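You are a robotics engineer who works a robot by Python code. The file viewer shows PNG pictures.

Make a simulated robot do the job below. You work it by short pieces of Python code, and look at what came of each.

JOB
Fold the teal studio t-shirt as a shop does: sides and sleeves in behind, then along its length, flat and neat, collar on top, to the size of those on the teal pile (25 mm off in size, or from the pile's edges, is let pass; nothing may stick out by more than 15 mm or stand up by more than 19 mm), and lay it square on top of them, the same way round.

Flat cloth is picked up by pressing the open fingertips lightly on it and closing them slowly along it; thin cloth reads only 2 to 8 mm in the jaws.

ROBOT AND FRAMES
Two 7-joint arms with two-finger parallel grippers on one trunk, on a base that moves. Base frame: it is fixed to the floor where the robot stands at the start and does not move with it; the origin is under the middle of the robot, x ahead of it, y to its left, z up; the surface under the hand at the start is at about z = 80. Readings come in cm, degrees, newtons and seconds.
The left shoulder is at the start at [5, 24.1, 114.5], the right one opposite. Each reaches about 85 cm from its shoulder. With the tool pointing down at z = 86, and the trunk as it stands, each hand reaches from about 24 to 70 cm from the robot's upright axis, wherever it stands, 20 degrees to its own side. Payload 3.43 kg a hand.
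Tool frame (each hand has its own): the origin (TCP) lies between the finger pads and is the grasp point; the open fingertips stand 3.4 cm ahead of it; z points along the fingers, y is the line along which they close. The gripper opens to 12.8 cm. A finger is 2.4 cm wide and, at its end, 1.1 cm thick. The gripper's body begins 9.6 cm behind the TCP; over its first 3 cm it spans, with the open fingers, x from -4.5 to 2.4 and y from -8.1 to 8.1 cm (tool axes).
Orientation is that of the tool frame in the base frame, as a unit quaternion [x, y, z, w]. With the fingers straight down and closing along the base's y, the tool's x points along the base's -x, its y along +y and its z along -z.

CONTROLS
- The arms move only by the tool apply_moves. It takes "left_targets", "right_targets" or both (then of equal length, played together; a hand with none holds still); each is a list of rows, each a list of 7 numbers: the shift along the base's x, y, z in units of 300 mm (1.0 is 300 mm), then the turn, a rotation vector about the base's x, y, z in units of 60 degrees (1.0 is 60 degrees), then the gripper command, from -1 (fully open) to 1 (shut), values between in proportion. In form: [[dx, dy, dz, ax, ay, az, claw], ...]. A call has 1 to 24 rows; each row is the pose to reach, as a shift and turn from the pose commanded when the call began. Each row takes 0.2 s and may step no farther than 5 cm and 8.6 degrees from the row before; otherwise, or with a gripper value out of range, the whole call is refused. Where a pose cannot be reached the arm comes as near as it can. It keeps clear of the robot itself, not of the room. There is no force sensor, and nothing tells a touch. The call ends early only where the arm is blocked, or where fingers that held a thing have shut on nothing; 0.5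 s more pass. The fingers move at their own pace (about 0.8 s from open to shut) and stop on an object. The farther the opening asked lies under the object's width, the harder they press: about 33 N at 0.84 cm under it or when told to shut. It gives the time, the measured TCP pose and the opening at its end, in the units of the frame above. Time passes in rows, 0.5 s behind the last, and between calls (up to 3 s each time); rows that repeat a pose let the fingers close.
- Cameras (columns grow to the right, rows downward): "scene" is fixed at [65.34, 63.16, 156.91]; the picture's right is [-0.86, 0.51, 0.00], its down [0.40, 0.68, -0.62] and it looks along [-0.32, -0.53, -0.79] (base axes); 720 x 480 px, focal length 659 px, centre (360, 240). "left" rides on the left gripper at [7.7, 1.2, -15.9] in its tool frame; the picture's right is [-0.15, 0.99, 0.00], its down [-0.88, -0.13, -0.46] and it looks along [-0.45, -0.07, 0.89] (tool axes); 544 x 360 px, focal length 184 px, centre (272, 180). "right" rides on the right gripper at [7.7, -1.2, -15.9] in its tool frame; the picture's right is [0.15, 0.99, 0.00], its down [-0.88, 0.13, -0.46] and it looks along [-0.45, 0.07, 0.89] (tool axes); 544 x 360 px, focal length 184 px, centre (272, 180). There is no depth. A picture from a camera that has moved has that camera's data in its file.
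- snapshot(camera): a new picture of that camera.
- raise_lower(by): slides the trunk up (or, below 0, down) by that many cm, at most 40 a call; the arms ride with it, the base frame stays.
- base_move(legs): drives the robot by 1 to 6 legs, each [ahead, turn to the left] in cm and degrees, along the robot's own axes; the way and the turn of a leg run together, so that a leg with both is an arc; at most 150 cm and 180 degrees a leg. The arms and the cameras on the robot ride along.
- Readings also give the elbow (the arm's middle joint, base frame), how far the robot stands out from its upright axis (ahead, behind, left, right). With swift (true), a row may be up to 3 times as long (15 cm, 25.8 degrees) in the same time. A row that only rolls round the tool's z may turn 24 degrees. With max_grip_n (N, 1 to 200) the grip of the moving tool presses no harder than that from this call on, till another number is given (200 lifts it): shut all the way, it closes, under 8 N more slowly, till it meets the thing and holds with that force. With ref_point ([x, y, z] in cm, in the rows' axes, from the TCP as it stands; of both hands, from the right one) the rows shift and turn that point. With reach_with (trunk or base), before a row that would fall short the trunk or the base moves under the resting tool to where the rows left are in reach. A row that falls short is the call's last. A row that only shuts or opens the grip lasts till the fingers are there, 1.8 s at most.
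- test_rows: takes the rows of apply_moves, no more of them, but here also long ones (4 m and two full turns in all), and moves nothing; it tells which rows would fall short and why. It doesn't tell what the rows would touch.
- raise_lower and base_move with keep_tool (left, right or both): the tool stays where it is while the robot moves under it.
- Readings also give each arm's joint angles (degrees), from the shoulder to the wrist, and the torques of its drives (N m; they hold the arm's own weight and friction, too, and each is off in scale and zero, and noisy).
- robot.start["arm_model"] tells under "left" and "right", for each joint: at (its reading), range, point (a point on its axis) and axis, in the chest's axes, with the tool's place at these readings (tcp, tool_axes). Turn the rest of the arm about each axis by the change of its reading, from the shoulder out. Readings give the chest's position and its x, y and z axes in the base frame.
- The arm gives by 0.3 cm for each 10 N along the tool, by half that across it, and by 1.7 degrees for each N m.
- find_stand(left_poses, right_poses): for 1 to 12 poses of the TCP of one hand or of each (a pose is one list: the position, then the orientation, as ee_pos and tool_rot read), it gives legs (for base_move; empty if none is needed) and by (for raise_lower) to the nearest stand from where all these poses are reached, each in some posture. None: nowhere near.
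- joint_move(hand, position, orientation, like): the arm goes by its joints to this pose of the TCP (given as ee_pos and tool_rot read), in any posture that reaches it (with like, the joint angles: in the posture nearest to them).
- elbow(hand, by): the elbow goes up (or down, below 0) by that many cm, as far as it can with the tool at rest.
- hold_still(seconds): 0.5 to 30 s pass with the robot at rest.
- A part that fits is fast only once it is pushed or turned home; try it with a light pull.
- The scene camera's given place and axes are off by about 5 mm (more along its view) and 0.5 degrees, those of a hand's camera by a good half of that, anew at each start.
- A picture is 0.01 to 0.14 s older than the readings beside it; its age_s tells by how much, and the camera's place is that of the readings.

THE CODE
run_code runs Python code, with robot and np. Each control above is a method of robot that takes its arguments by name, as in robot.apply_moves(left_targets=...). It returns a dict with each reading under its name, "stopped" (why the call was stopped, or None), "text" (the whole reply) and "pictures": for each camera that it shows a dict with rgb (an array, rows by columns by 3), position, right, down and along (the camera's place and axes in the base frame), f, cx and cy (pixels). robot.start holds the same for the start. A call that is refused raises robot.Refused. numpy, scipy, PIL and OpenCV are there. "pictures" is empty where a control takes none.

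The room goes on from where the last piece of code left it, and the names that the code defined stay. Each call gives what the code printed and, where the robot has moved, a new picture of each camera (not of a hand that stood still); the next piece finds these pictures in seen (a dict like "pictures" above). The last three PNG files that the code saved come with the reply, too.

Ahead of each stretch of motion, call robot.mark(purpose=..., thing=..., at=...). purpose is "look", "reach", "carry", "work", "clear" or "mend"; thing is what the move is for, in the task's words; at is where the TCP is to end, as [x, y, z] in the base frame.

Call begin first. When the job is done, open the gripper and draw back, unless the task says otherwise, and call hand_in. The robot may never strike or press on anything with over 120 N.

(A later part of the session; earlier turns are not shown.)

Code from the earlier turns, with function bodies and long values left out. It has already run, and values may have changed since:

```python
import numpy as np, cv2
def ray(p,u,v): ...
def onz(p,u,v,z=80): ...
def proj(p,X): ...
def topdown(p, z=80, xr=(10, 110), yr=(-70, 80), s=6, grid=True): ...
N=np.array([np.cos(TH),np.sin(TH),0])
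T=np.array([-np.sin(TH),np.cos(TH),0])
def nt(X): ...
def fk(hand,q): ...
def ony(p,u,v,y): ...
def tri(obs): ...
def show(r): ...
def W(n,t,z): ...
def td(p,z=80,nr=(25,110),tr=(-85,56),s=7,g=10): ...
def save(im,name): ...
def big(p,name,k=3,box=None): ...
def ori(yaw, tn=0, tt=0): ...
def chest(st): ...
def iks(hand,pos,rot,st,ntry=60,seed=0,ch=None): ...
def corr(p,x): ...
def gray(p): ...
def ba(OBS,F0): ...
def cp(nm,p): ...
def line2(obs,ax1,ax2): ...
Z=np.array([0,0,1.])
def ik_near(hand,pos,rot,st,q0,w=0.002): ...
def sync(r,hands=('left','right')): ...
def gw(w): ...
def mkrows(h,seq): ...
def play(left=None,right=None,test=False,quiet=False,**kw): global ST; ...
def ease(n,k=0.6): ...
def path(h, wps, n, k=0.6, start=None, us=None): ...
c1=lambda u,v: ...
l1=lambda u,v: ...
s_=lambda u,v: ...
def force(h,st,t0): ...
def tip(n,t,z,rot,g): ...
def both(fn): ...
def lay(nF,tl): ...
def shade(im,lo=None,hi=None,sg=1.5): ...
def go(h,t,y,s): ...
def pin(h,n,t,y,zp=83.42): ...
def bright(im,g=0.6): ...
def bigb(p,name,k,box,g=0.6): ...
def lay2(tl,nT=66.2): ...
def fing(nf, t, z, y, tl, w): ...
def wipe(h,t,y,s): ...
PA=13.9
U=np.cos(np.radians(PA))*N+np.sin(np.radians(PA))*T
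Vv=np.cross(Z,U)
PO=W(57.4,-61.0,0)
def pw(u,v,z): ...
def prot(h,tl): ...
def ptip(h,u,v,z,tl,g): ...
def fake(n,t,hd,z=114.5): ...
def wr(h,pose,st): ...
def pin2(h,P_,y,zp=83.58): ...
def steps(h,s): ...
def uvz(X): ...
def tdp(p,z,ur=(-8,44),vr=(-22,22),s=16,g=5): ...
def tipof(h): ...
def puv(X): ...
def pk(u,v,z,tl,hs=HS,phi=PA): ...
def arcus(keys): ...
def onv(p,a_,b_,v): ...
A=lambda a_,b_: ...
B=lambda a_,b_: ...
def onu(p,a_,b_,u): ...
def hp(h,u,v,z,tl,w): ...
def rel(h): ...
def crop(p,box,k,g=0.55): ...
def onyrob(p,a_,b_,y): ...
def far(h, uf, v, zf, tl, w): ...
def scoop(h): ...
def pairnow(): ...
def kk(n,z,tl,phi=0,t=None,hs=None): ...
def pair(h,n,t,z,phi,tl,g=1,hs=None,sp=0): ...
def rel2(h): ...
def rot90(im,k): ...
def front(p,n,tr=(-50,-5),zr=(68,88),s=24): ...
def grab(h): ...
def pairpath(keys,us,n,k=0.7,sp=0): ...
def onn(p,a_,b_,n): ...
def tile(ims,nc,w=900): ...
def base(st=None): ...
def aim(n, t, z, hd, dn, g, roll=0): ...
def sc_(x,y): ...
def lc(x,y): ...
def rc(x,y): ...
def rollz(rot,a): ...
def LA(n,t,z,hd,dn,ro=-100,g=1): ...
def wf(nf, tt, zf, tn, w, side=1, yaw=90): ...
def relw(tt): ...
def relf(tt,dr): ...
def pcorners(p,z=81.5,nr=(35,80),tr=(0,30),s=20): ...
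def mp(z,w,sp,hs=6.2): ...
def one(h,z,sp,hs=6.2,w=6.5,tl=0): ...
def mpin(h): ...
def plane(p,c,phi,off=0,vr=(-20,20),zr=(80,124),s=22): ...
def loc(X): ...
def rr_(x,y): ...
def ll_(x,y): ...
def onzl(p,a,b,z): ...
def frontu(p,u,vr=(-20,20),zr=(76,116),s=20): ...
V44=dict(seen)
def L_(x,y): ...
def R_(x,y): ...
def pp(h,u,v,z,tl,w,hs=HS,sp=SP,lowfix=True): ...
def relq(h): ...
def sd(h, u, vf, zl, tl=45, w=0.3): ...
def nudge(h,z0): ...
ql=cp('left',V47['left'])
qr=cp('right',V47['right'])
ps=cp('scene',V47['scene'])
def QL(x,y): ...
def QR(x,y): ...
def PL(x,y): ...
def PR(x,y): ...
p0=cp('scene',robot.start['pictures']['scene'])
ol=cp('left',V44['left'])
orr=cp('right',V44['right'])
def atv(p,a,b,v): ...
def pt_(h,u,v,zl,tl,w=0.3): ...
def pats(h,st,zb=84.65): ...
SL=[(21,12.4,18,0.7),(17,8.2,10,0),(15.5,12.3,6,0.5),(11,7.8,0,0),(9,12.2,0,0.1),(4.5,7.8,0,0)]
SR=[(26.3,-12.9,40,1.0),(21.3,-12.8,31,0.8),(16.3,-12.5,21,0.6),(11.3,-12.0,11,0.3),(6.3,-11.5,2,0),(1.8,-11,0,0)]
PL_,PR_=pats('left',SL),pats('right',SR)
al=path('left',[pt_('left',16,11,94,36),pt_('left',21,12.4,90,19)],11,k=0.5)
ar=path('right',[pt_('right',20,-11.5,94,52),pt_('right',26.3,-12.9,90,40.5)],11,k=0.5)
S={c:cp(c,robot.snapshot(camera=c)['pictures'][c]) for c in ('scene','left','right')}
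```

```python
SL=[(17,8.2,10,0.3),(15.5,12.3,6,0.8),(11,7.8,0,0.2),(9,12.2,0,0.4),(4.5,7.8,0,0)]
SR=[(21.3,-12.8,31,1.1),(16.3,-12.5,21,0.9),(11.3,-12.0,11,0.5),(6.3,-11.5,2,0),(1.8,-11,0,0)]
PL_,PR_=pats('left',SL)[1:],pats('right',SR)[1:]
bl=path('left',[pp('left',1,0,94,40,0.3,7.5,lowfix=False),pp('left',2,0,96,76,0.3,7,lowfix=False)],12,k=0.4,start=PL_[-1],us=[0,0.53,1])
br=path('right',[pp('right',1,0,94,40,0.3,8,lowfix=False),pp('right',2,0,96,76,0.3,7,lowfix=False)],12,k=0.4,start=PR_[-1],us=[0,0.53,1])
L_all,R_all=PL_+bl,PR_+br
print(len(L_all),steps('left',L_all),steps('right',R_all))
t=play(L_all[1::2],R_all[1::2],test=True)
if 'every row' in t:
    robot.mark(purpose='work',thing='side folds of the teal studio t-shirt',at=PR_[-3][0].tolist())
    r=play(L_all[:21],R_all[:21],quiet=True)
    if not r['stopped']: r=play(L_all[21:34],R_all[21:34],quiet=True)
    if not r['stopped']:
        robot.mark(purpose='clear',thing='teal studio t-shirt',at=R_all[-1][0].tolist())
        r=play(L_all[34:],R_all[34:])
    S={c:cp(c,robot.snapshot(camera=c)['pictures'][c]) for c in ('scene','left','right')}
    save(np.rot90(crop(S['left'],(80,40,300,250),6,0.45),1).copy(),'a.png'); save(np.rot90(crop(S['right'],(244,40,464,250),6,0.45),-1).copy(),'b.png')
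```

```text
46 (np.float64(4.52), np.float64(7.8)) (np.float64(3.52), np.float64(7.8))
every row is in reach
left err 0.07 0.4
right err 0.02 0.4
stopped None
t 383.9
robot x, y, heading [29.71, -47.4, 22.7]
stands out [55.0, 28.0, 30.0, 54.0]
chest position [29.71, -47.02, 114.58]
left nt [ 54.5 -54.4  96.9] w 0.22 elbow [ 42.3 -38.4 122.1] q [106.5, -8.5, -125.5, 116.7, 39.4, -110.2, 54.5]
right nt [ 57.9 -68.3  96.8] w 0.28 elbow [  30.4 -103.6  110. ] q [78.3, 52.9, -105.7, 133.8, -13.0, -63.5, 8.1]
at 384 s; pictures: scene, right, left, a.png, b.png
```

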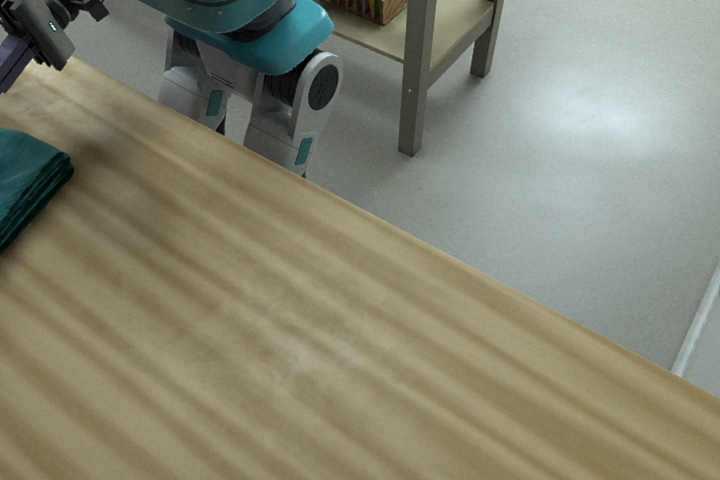

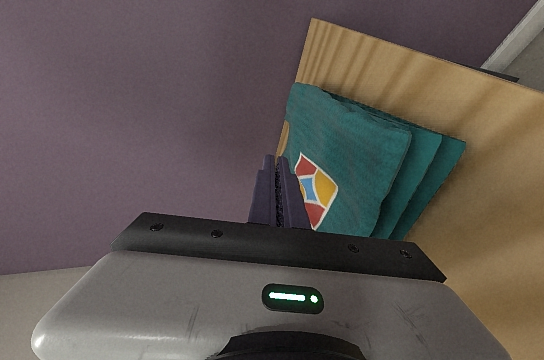

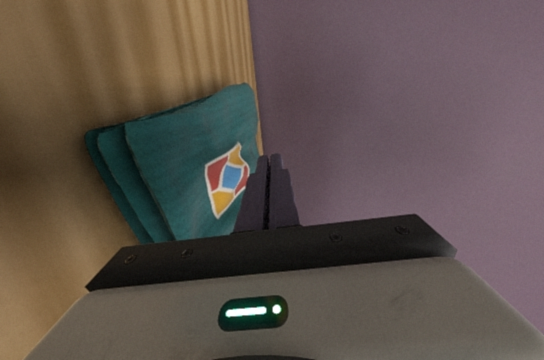

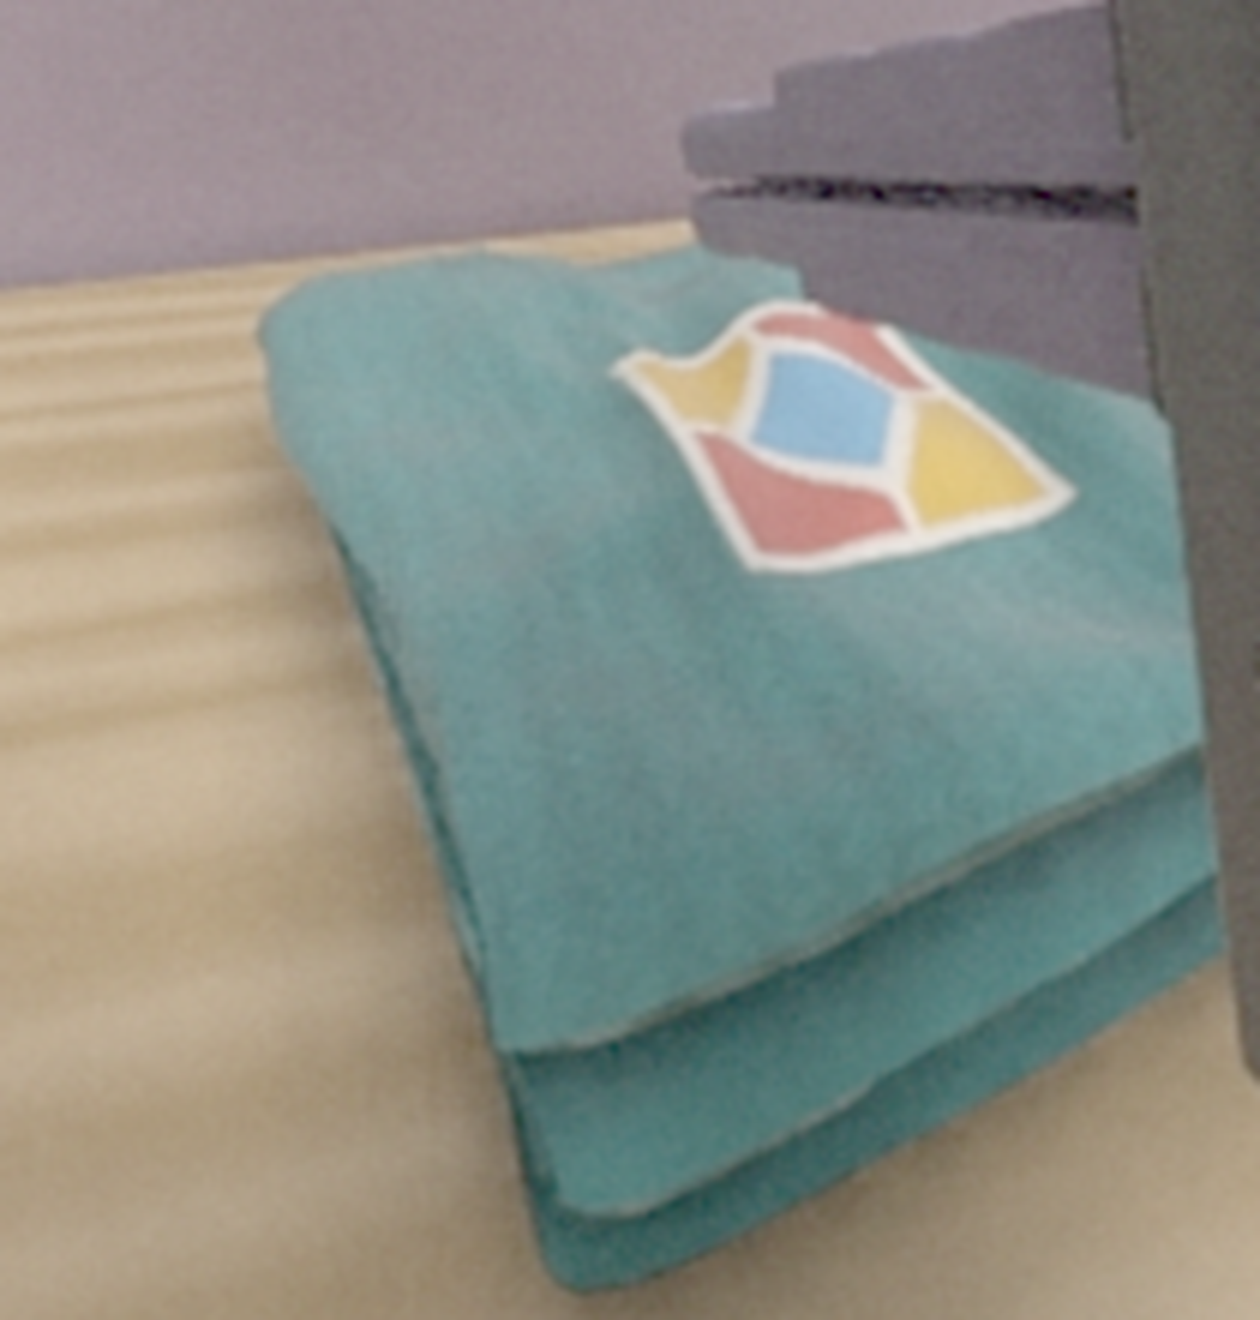

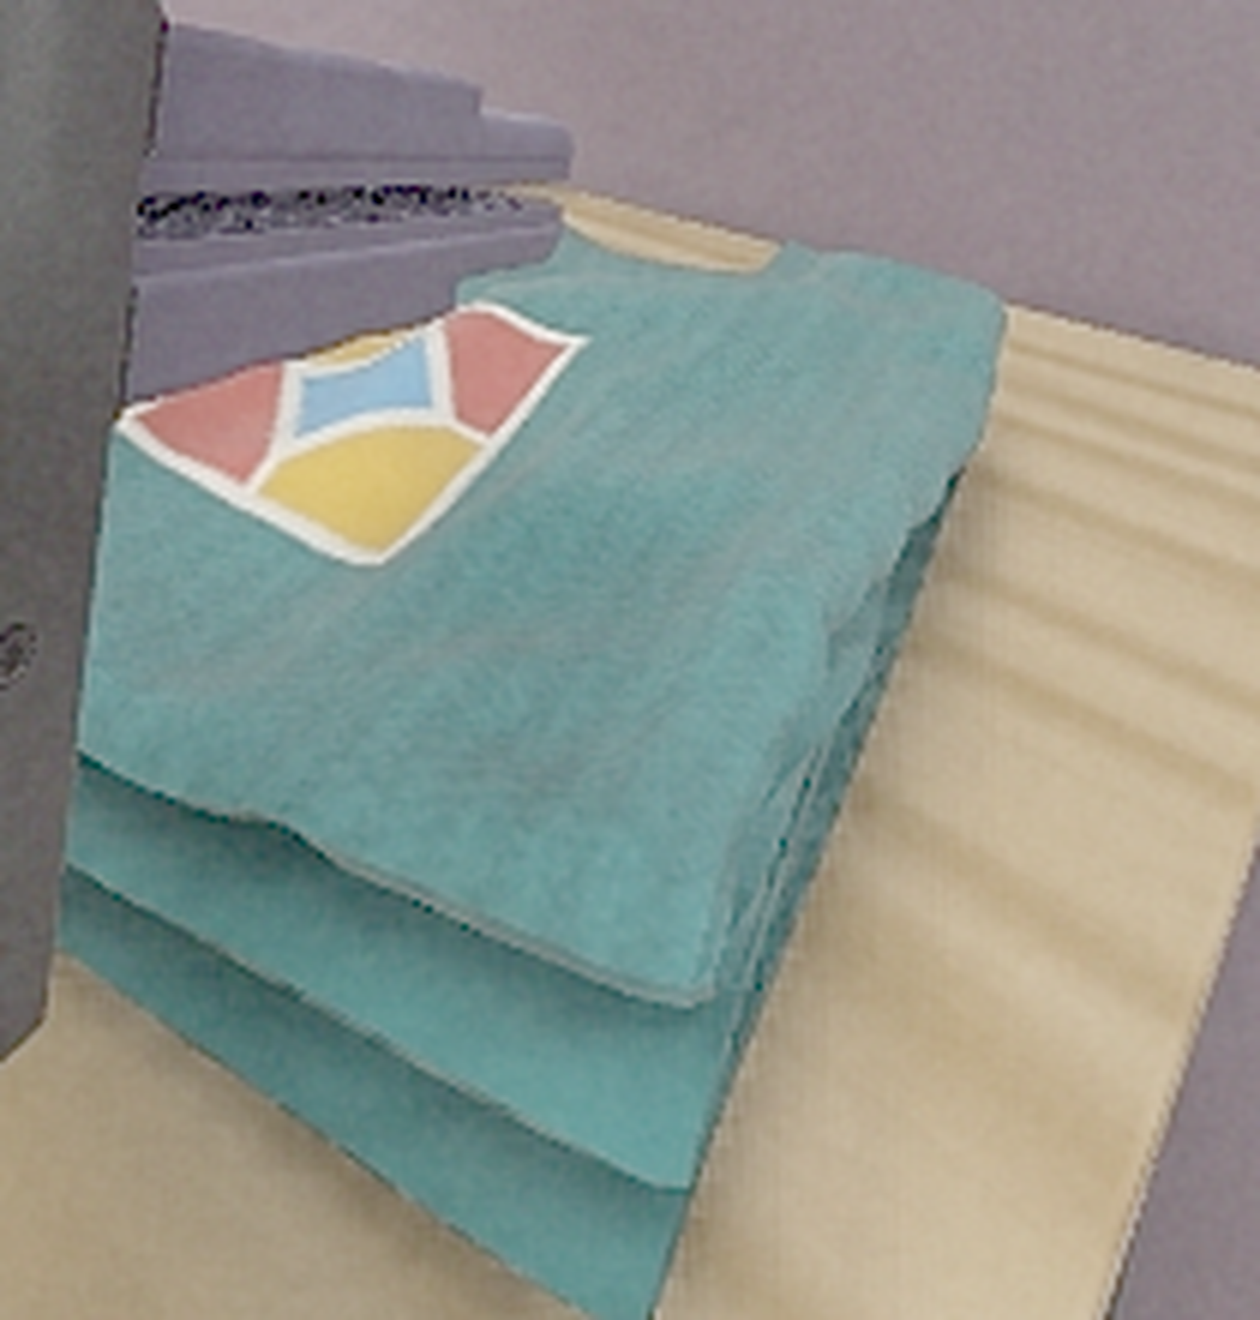

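```python
V48=dict(seen)
ql=cp('left',V48['left']); qr=cp('right',V48['right']); ps=cp('scene',V48['scene'])
print(puv(ql['position']),puv(qr['position']))
def QL(x,y): return (ql,80+(1319-y)/6,40+x/6)
def QR(x,y): return (qr,244+y/6,40+(1259-x)/6)
for nm,obs in {'print near L':[QL(750,570),QR(117,425)],'print near mid':[QL(915,540),QR(250,495)],'print near R':[QL(1078,492),QR(380,565)],'diamond far':[QL(760,340),QR(435,330)],'diamond near':[QL(895,480),QR(285,448)],'diamond R':[QL(905,395),QR(445,412)],'print mid R':[QL(935,392),QR(497,445)],'L fold corner':[QL(500,1048),(ps,65,153)]}.items():
    X,e=tri(obs); print(nm,puv(X),np.round(np.abs(e).max(),1))
def atu(o_,u):
    o,d=ray(*o_); k=(u-(o-PO)@U)/(d@U); return puv(o+k*d).tolist()
print('left skyline',[atu(QL(*xy),28.5) for xy in [(260,330),(310,280),(400,262),(480,250),(590,268)]])
print('right skyline',[atu(QR(*xy),28.5) for xy in [(700,270),(790,242),(860,253),(940,268),(1000,300)]])
print('left edge',[puv(onz(*QL(*xy),85.2)).tolist() for xy in [(258,335),(270,410),(310,490),(380,600),(440,760),(500,1048)]])
print('right edge',[puv(onz(*QR(*xy),85.2)).tolist() for xy in [(1005,310),(995,400),(975,450),(915,520),(825,640),(715,990)]])
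print('print far',atu(QL(612,370),15.5),atu(QL(635,352),15.3),atu(QR(588,340),14.8),atu(QR(480,305),14.8))
save(np.hstack([tdp(p,85.3,(-10,36),(-20,20),20) for p in (ql,qr)]),'a.png')
save(np.hstack([tdp(p0,82.0,(-10,20),(0,22),30,2),tdp(ps,82.0,(-10,20),(0,22),30,2)]),'b.png')
```

```text
[-15.58  15.62 101.74] [-16.21 -15.81 101.88]
print near L [ 3.75  6.3  86.17] 1.5
print near mid [ 3.95  1.66 85.23] 0.8
print near R [ 3.15 -3.07 85.36] 1.3
diamond far [13.07  1.19 86.81] 1.5
diamond near [ 5.21  1.4  86.14] 1.0
diamond R [ 8.99 -1.48 86.19] 0.4
print mid R [ 9.46 -3.   85.5 ] 1.3
L fold corner [-2.85 13.95 85.05] 3.7
left skyline [[28.5, 14.42, 84.83], [28.5, 12.51, 86.43], [28.5, 9.25, 86.49], [28.5, 6.15, 86.38], [28.5, 1.63, 84.66]]
right skyline [[28.5, -3.04, 84.31], [28.5, -6.68, 86.28], [28.5, -9.42, 86.32], [28.5, -12.36, 86.27], [28.5, -14.55, 85.41]]
left edge [[27.07, 14.55, 85.2], [20.5, 14.73, 85.2], [14.83, 14.23, 85.2], [8.85, 13.43, 85.2], [3.21, 13.3, 85.2], [-2.75, 13.74, 85.2]]
right edge [[28.1, -14.78, 85.2], [20.04, -15.08, 85.2], [16.38, -14.85, 85.2], [11.76, -13.88, 85.2], [5.87, -12.86, 85.2], [-3.03, -13.09, 85.2]]
print far [15.5, 5.29, 86.17] [15.3, 4.57, 86.68] [14.8, -3.47, 86.56] [14.8, 0.5, 86.91]
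at 384 s; pictures: a.png, b.png
```

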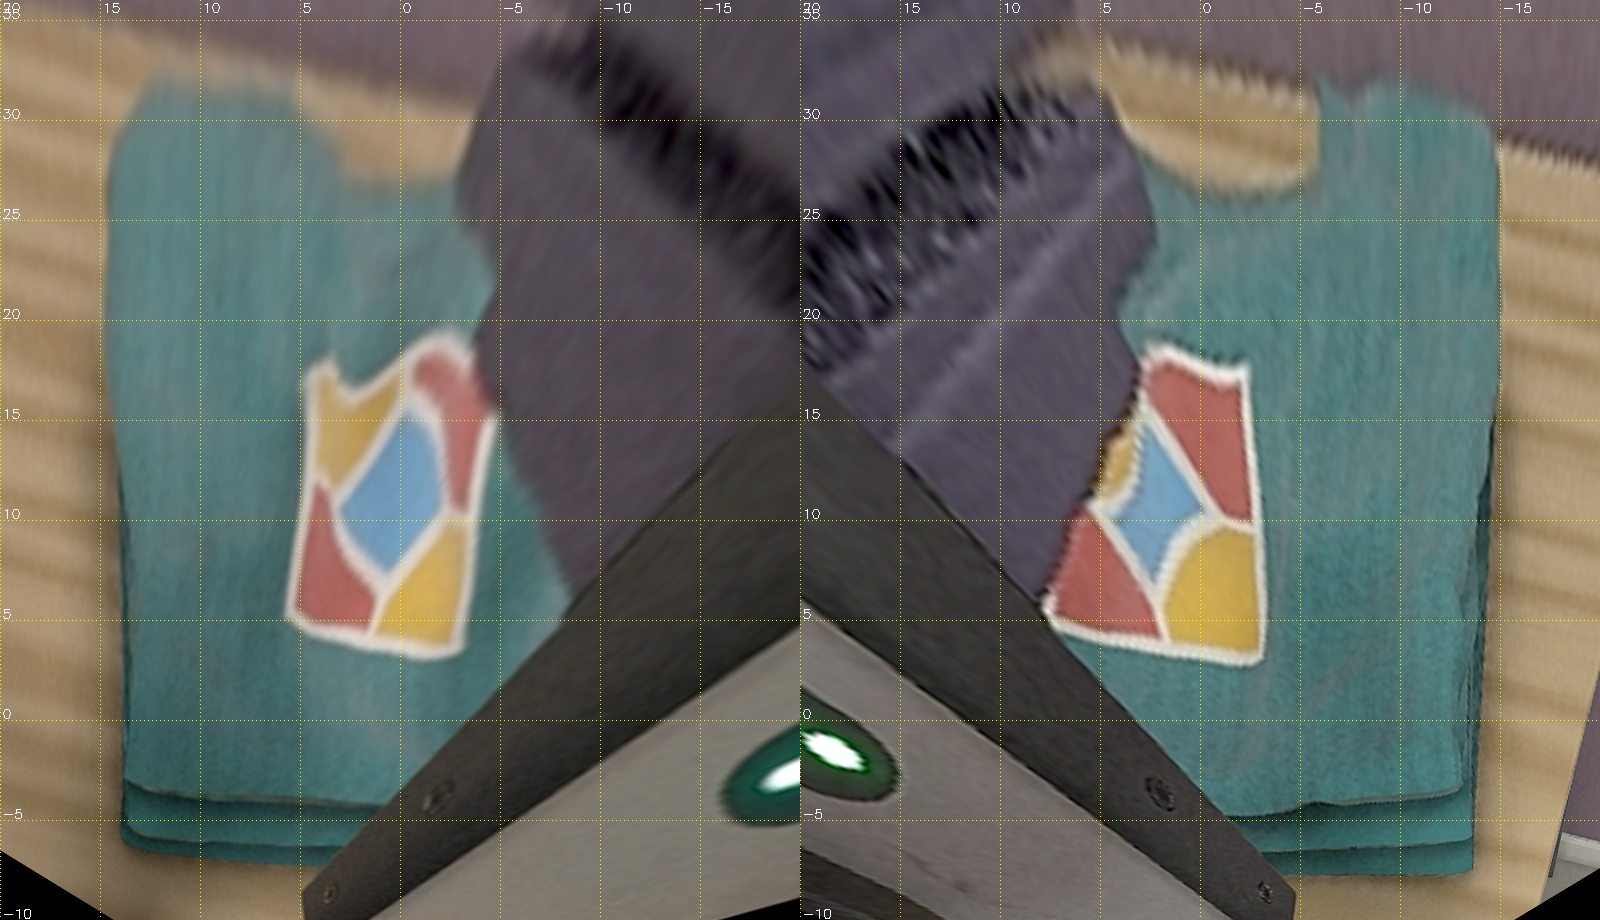

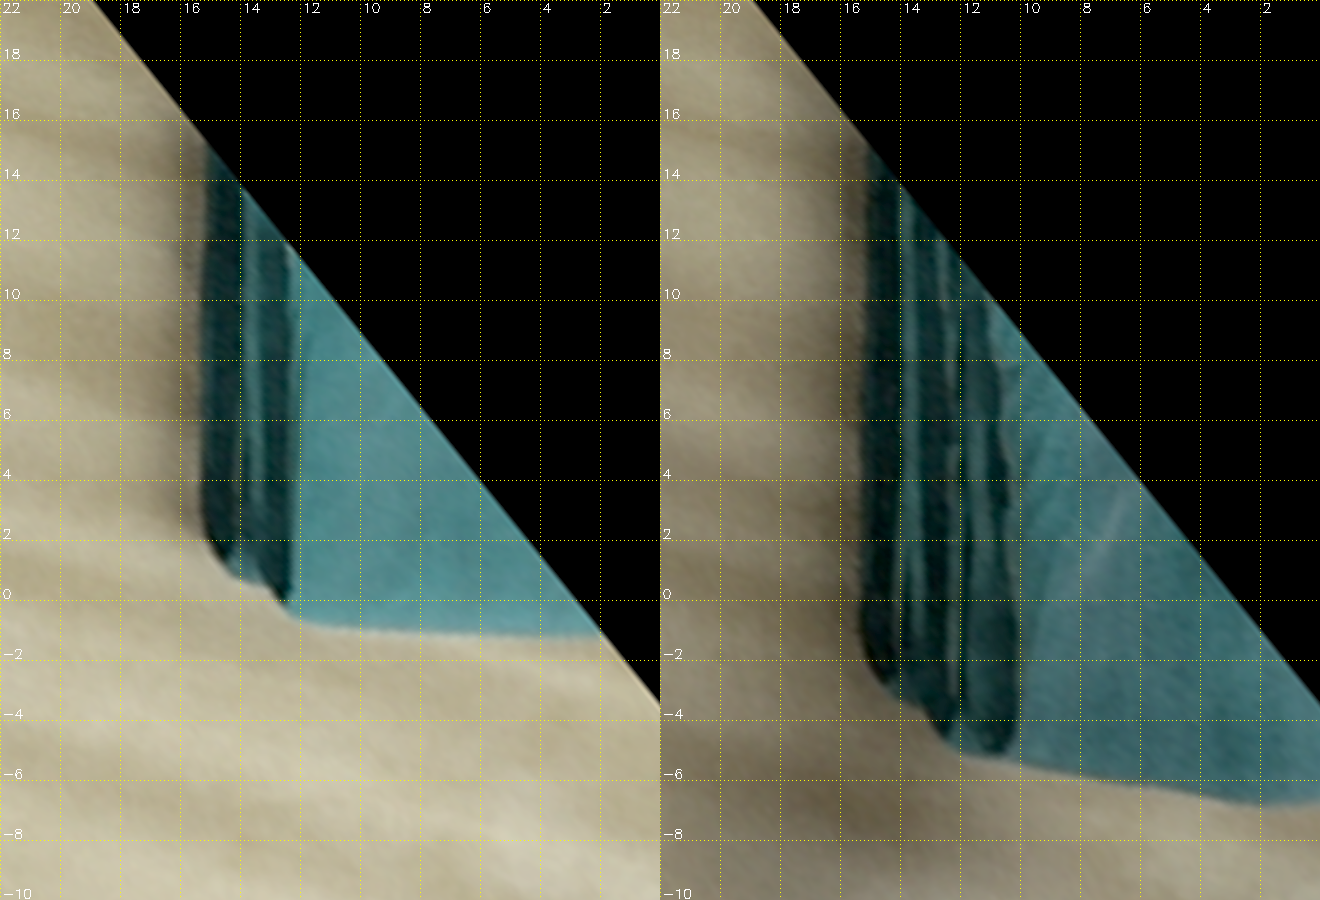

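```python
def nudge2(h,u,vin):
    s=path(h,[sd(h,14,13.5,93,55),sd(h,u-0.5,16.6,88.5,46),sd(h,u,16.6,84.3)],12,k=0.6)
    s+=[sd(h,u,v_,z_) for v_,z_ in [(15.6,84.25),(14.5,84.3),(13.4,84.35),(12.5,84.4),(vin+0.2,84.4),(vin,84.4),(vin+0.4,84.45),(13.4,84.6),(15,85.1),(15.8,87),(15,90)]]
    return s
sl,sr=nudge2('left',21.5,12.0),nudge2('right',21.5,11.6)
sl2=path('left',[pp('left',22,0,97,35,8,7,lowfix=False)],7,start=sl[-1],k=0.4); sr2=path('right',[pp('right',22,0,97,35,8,7,lowfix=False)],7,start=sr[-1],k=0.4)
print(steps('left',sl+sl2),steps('right',sr+sr2)); t=play((sl+sl2)[1::2],(sr+sr2)[1::2],test=True)
if 'every row' in t:
    robot.mark(purpose='work',thing='sides of the teal studio t-shirt',at=sl[17][0].tolist())
    r=play(sl[:18],sr[:18],quiet=True)
    if not r['stopped']: r=play(sl[18:]+sl2,sr[18:]+sr2)
    S={c:cp(c,robot.snapshot(camera=c)['pictures'][c]) for c in ('scene','left','right')}
    save(np.hstack([tdp(S[c],85.5,(-10,36),(-20,20),22) for c in ('left','right')]),'a.png'); print(puv(S['left']['position']),puv(S['right']['position']))
```

```text
(np.float64(3.44), np.float64(4.5)) (np.float64(3.44), np.float64(4.5))
every row is in reach
left err 0.1 0.2
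right err 0.06 0.2
stopped None
t 390.8
robot x, y, heading [29.71, -47.4, 22.7]
stands out [78.0, 28.0, 35.0, 36.0]
chest position [29.72, -47.03, 114.57]
left nt [ 75.2 -49.3  99.8] w 7.96 elbow [ 43.  -28.1 122.3] q [105.8, 11.0, -108.2, 67.4, 76.8, -68.8, -13.8]
right nt [ 78.6 -63.2  99.8] w 8.02 elbow [ 41.4 -85.2 120.5] q [102.2, 12.5, -105.7, 56.0, 93.0, -53.4, -60.3]
[ 12.51  15.53 113.01] [ 12.1  -15.9  113.33]
at 391 s; pictures: scene, right, left, a.png
```

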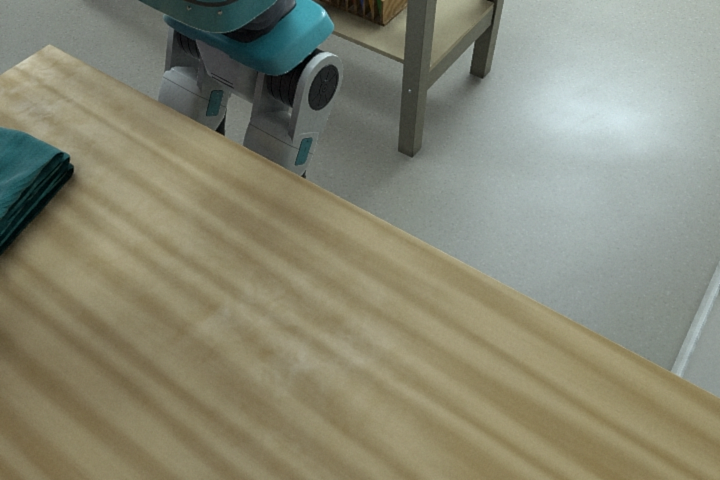

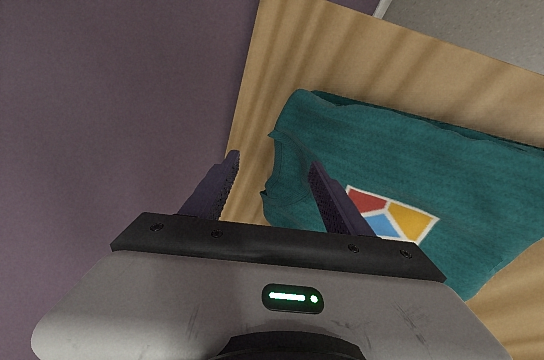

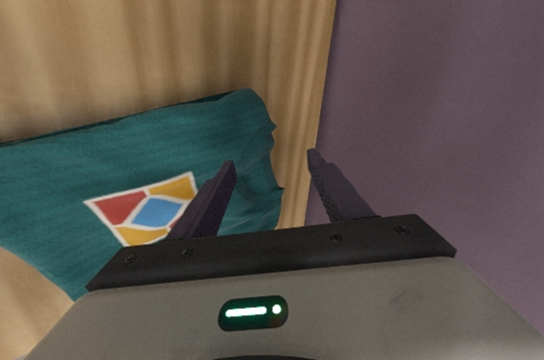

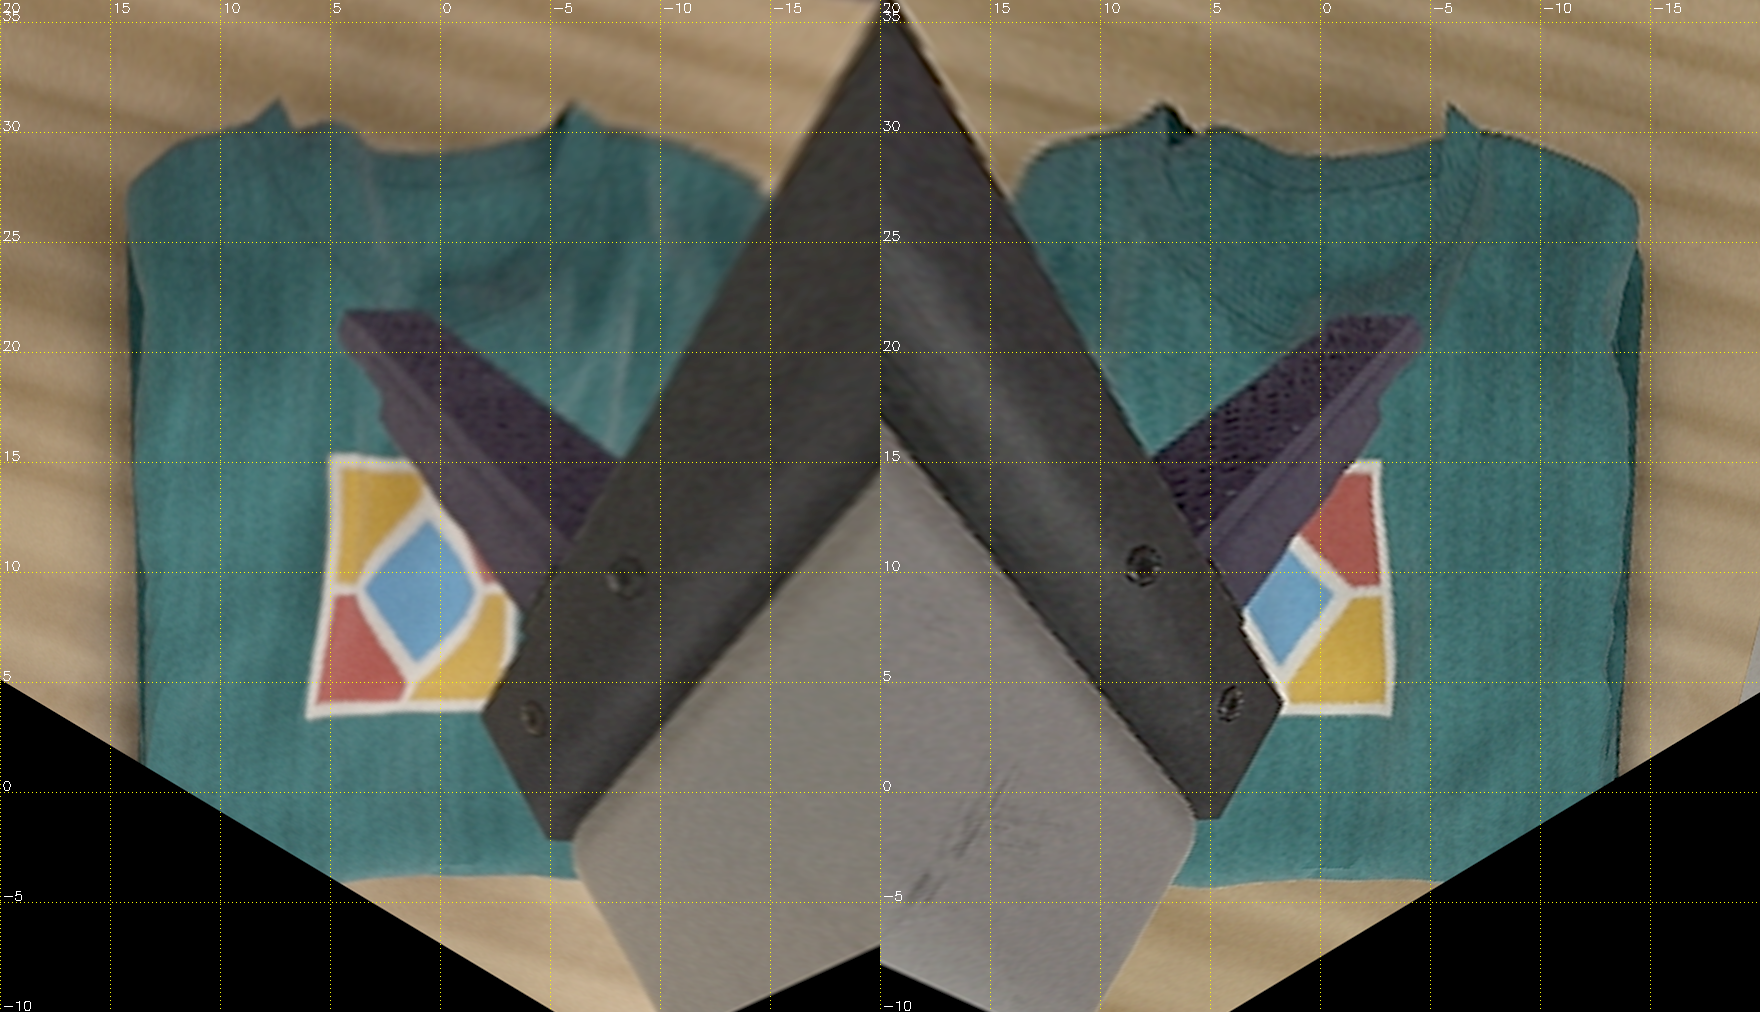

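```python
X=pw(13,13,96.5); a=aim(X@N,X@T,96.5,PA-80,4,gw(8))
sl=path('left',[a],13,k=0.5); sr=path('right',[pp('right',2,-1,96,76,6,7,lowfix=False)],13,k=0.6)
print(steps('left',sl),steps('right',sr), 'cam z',(a[0]+a[1].apply([7.7,1.2,-15.9]))[2]); t=play(sl,sr,test=True)
if 'every row' in t:
    robot.mark(purpose='look',thing='teal studio t-shirt on the pile',at=sl[-1][0].tolist())
    r=play(sl,sr)
    S={c:cp(c,robot.snapshot(camera=c)['pictures'][c]) for c in ('scene','left','right')}
    save(np.rot90(crop(S['left'],(80,10,480,170),4,0.45),2).copy(),'a.png'); save(np.rot90(crop(S['right'],(244,40,464,250),6,0.45),-1).copy(),'b.png'); print(puv(S['left']['position']))
```

```text
(np.float64(1.22), np.float64(8.5)) (np.float64(2.22), np.float64(4.2)) cam z 90.16505675626097
every row is in reach
left err 0.09 0.3
right err 0.08 0.4
stopped None
t 394.1
robot x, y, heading [29.71, -47.4, 22.7]
stands out [64.0, 28.0, 54.0, 54.0]
chest position [29.71, -47.01, 114.6]
left nt [ 65.6 -42.1  96.7] w 7.96 elbow [ 28.5  -8.6 100.1] q [41.8, 51.0, -48.9, 86.5, 148.0, -39.0, -87.9]
right nt [ 58.1 -69.2  96.8] w 5.92 elbow [  30.8 -103.7  112.6] q [86.8, 52.9, -115.1, 133.5, -14.3, -62.8, 14.5]
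[10.98 32.42 90.21]
at 394 s; pictures: scene, right, left, a.png, b.png
```

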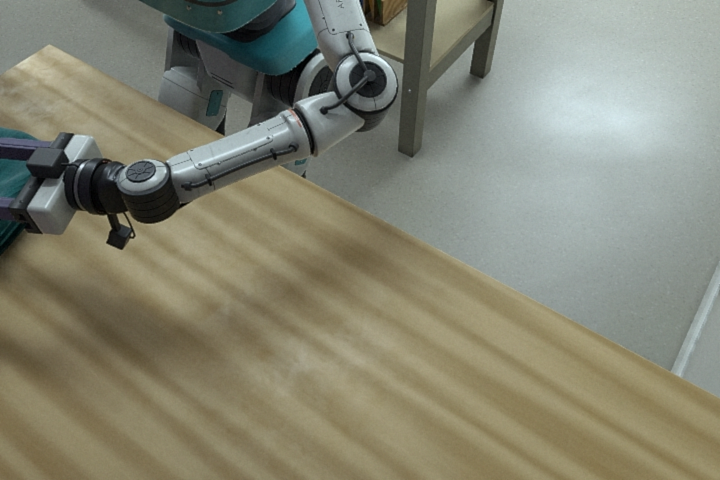

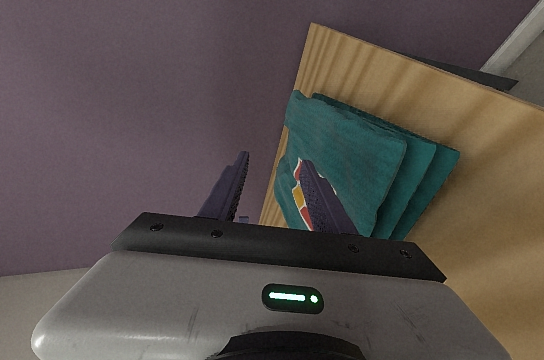

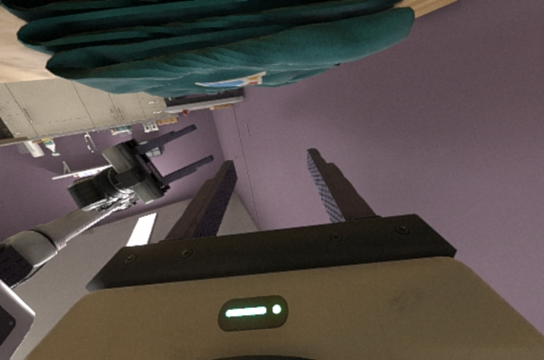

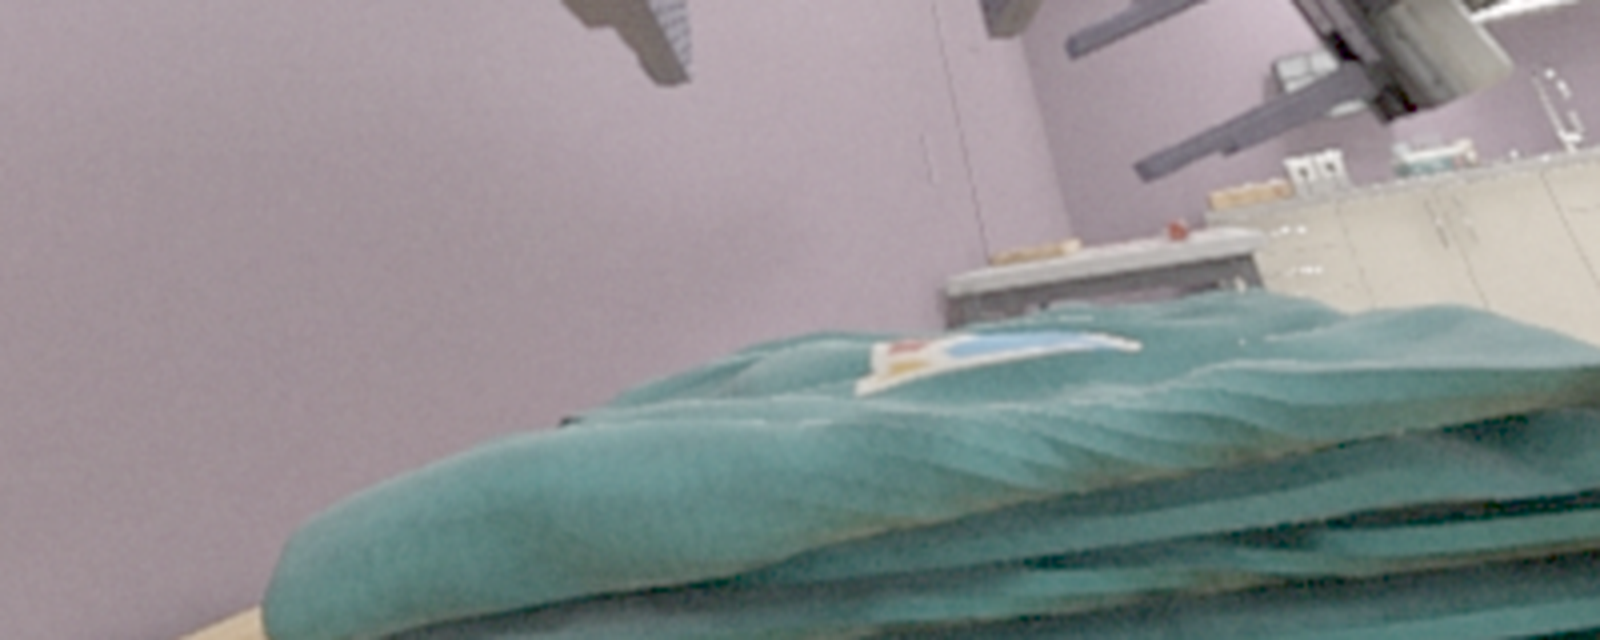

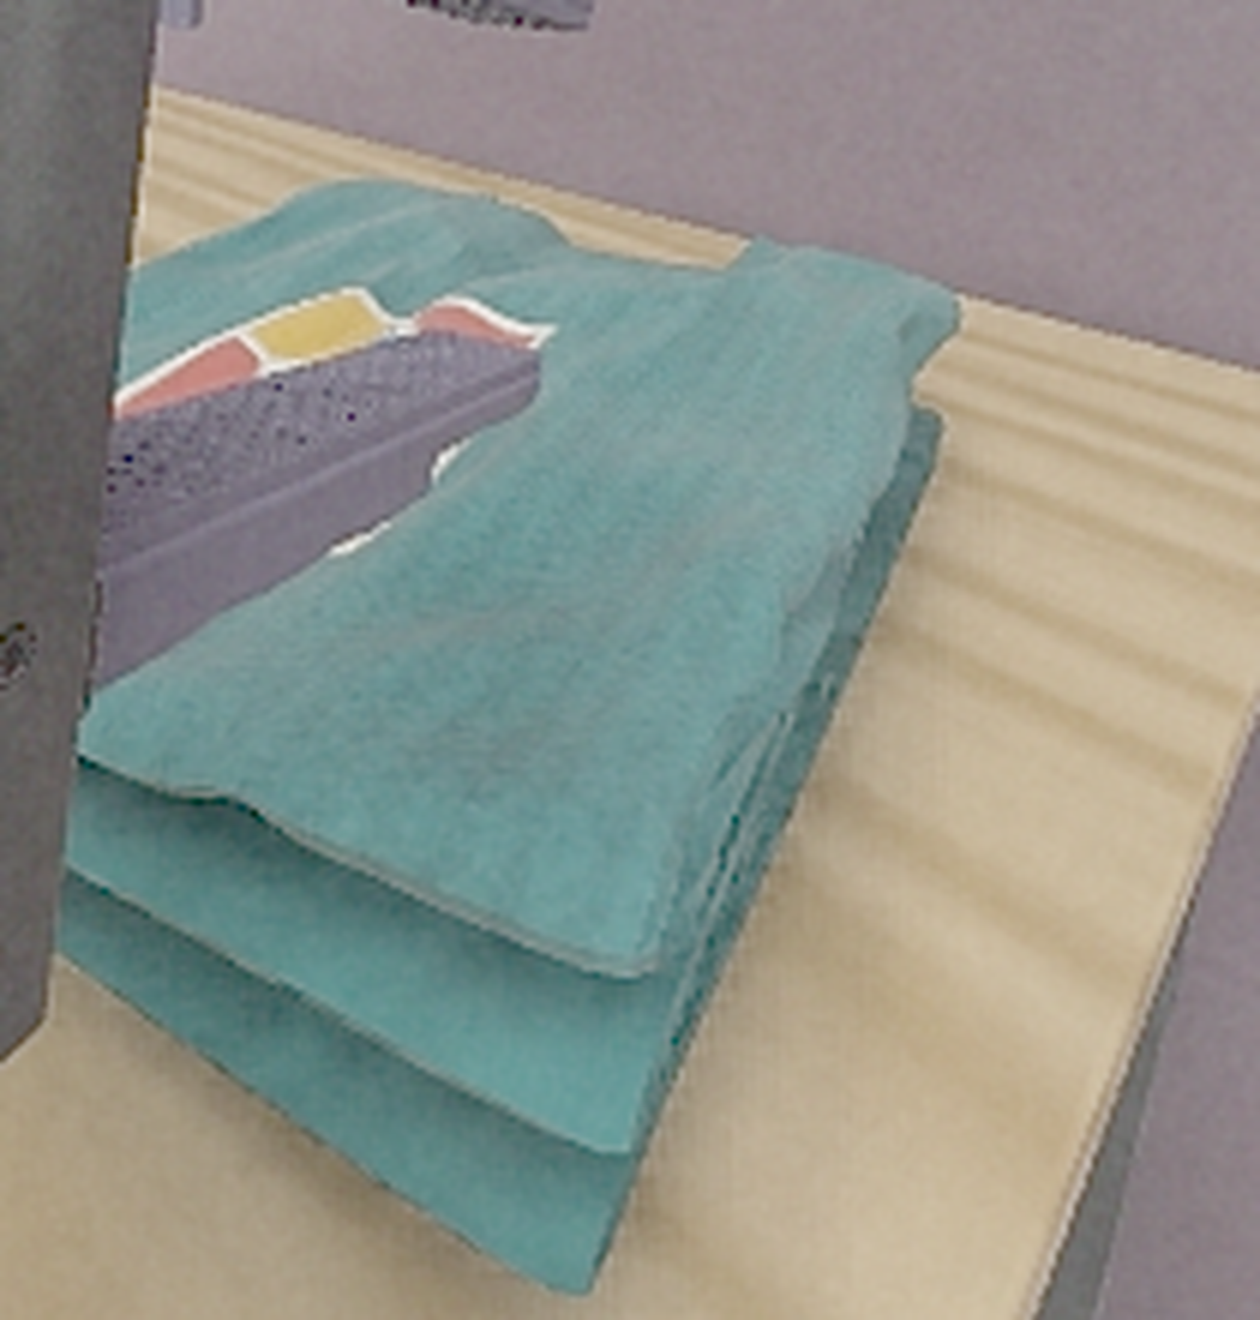

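```python
import inspect
pl=S['left']; pr=S['right']; ps=S['scene']
print(puv(pl['position']),puv(pr['position']))
save(crop(pl,(0,0,544,360),2)[::-1,::-1].copy(),'a.png')
save(crop(pr,(0,0,544,360),2),'b.png')
save(np.hstack([tdp(ps,85.5),tdp(pr,85.5)]),'c.png')
```

```text
[10.98 32.42 90.21] [-16.18 -16.75 101.78]
at 394 s; pictures: a.png, b.png, c.png
```

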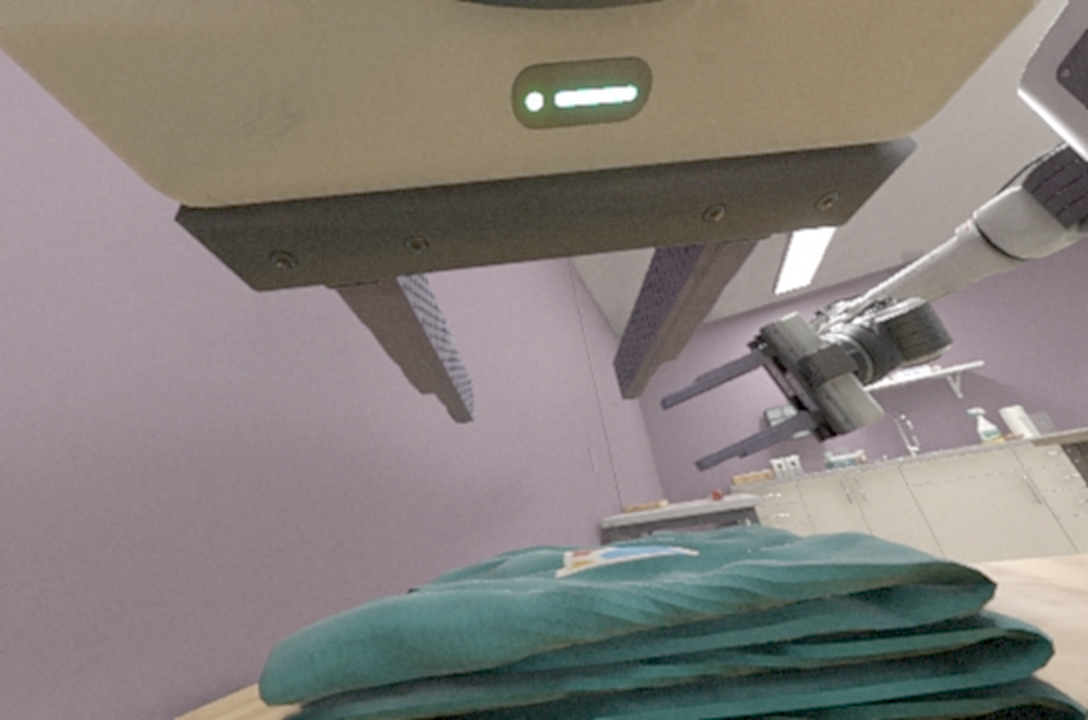

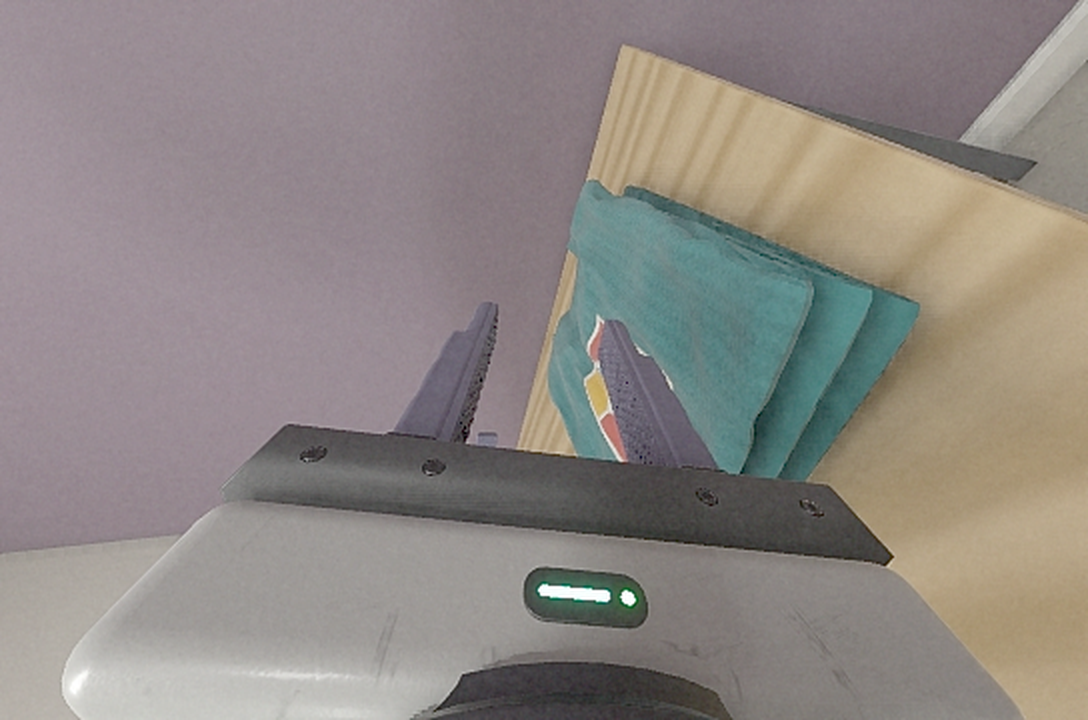

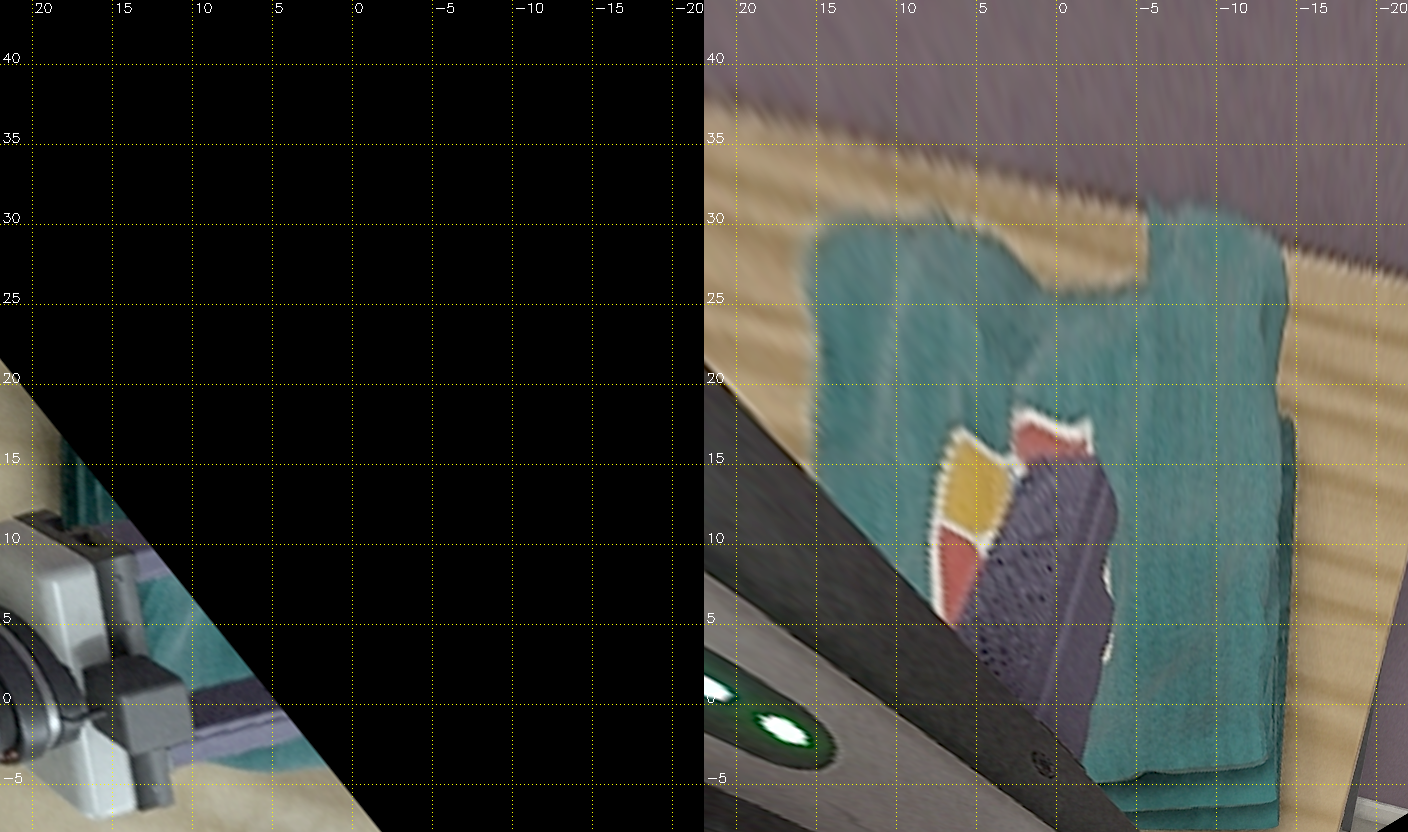

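```python
def sidev(p,v,ur=(-8,36),zr=(79,91),s=28):
    zs=np.arange(zr[1],zr[0],-1/s); us=np.arange(ur[1],ur[0],-1/s); UU,ZZ=np.meshgrid(us,zs)
    uv,a=proj(p,PO+UU[...,None]*U+v*Vv+ZZ[...,None]*Z); uv[a<=0]=-10
    im=bright(cv2.remap(np.ascontiguousarray(p['rgb']),uv[...,0].astype(np.float32),uv[...,1].astype(np.float32),cv2.INTER_CUBIC),0.5)
    for z in range(zr[0],zr[1]+1,1): r_=int((zr[1]-z)*s); im[r_:r_+1,::7]=(255,255,0); cv2.putText(im,str(z),(2,r_-2),0,0.45,(255,255,255),1)
    for t in range(int(np.ceil(ur[0]/5)*5),ur[1]+1,5): c_=int((ur[1]-t)*s); im[::7,c_:c_+1]=(255,255,0); cv2.putText(im,str(t),(c_+2,12),0,0.45,(255,255,255),1)
    cv2.putText(im,'v=%g'%v,(60,30),0,0.7,(255,255,255),2)
    return im
save(np.vstack([sidev(pl,13.5),sidev(pl,9),sidev(pl,1)]),'a.png')
save(np.vstack([sidev(pl,-4),sidev(pl,-9),sidev(pl,-13)]),'b.png')
```

```text
at 394 s; pictures: a.png, b.png
```

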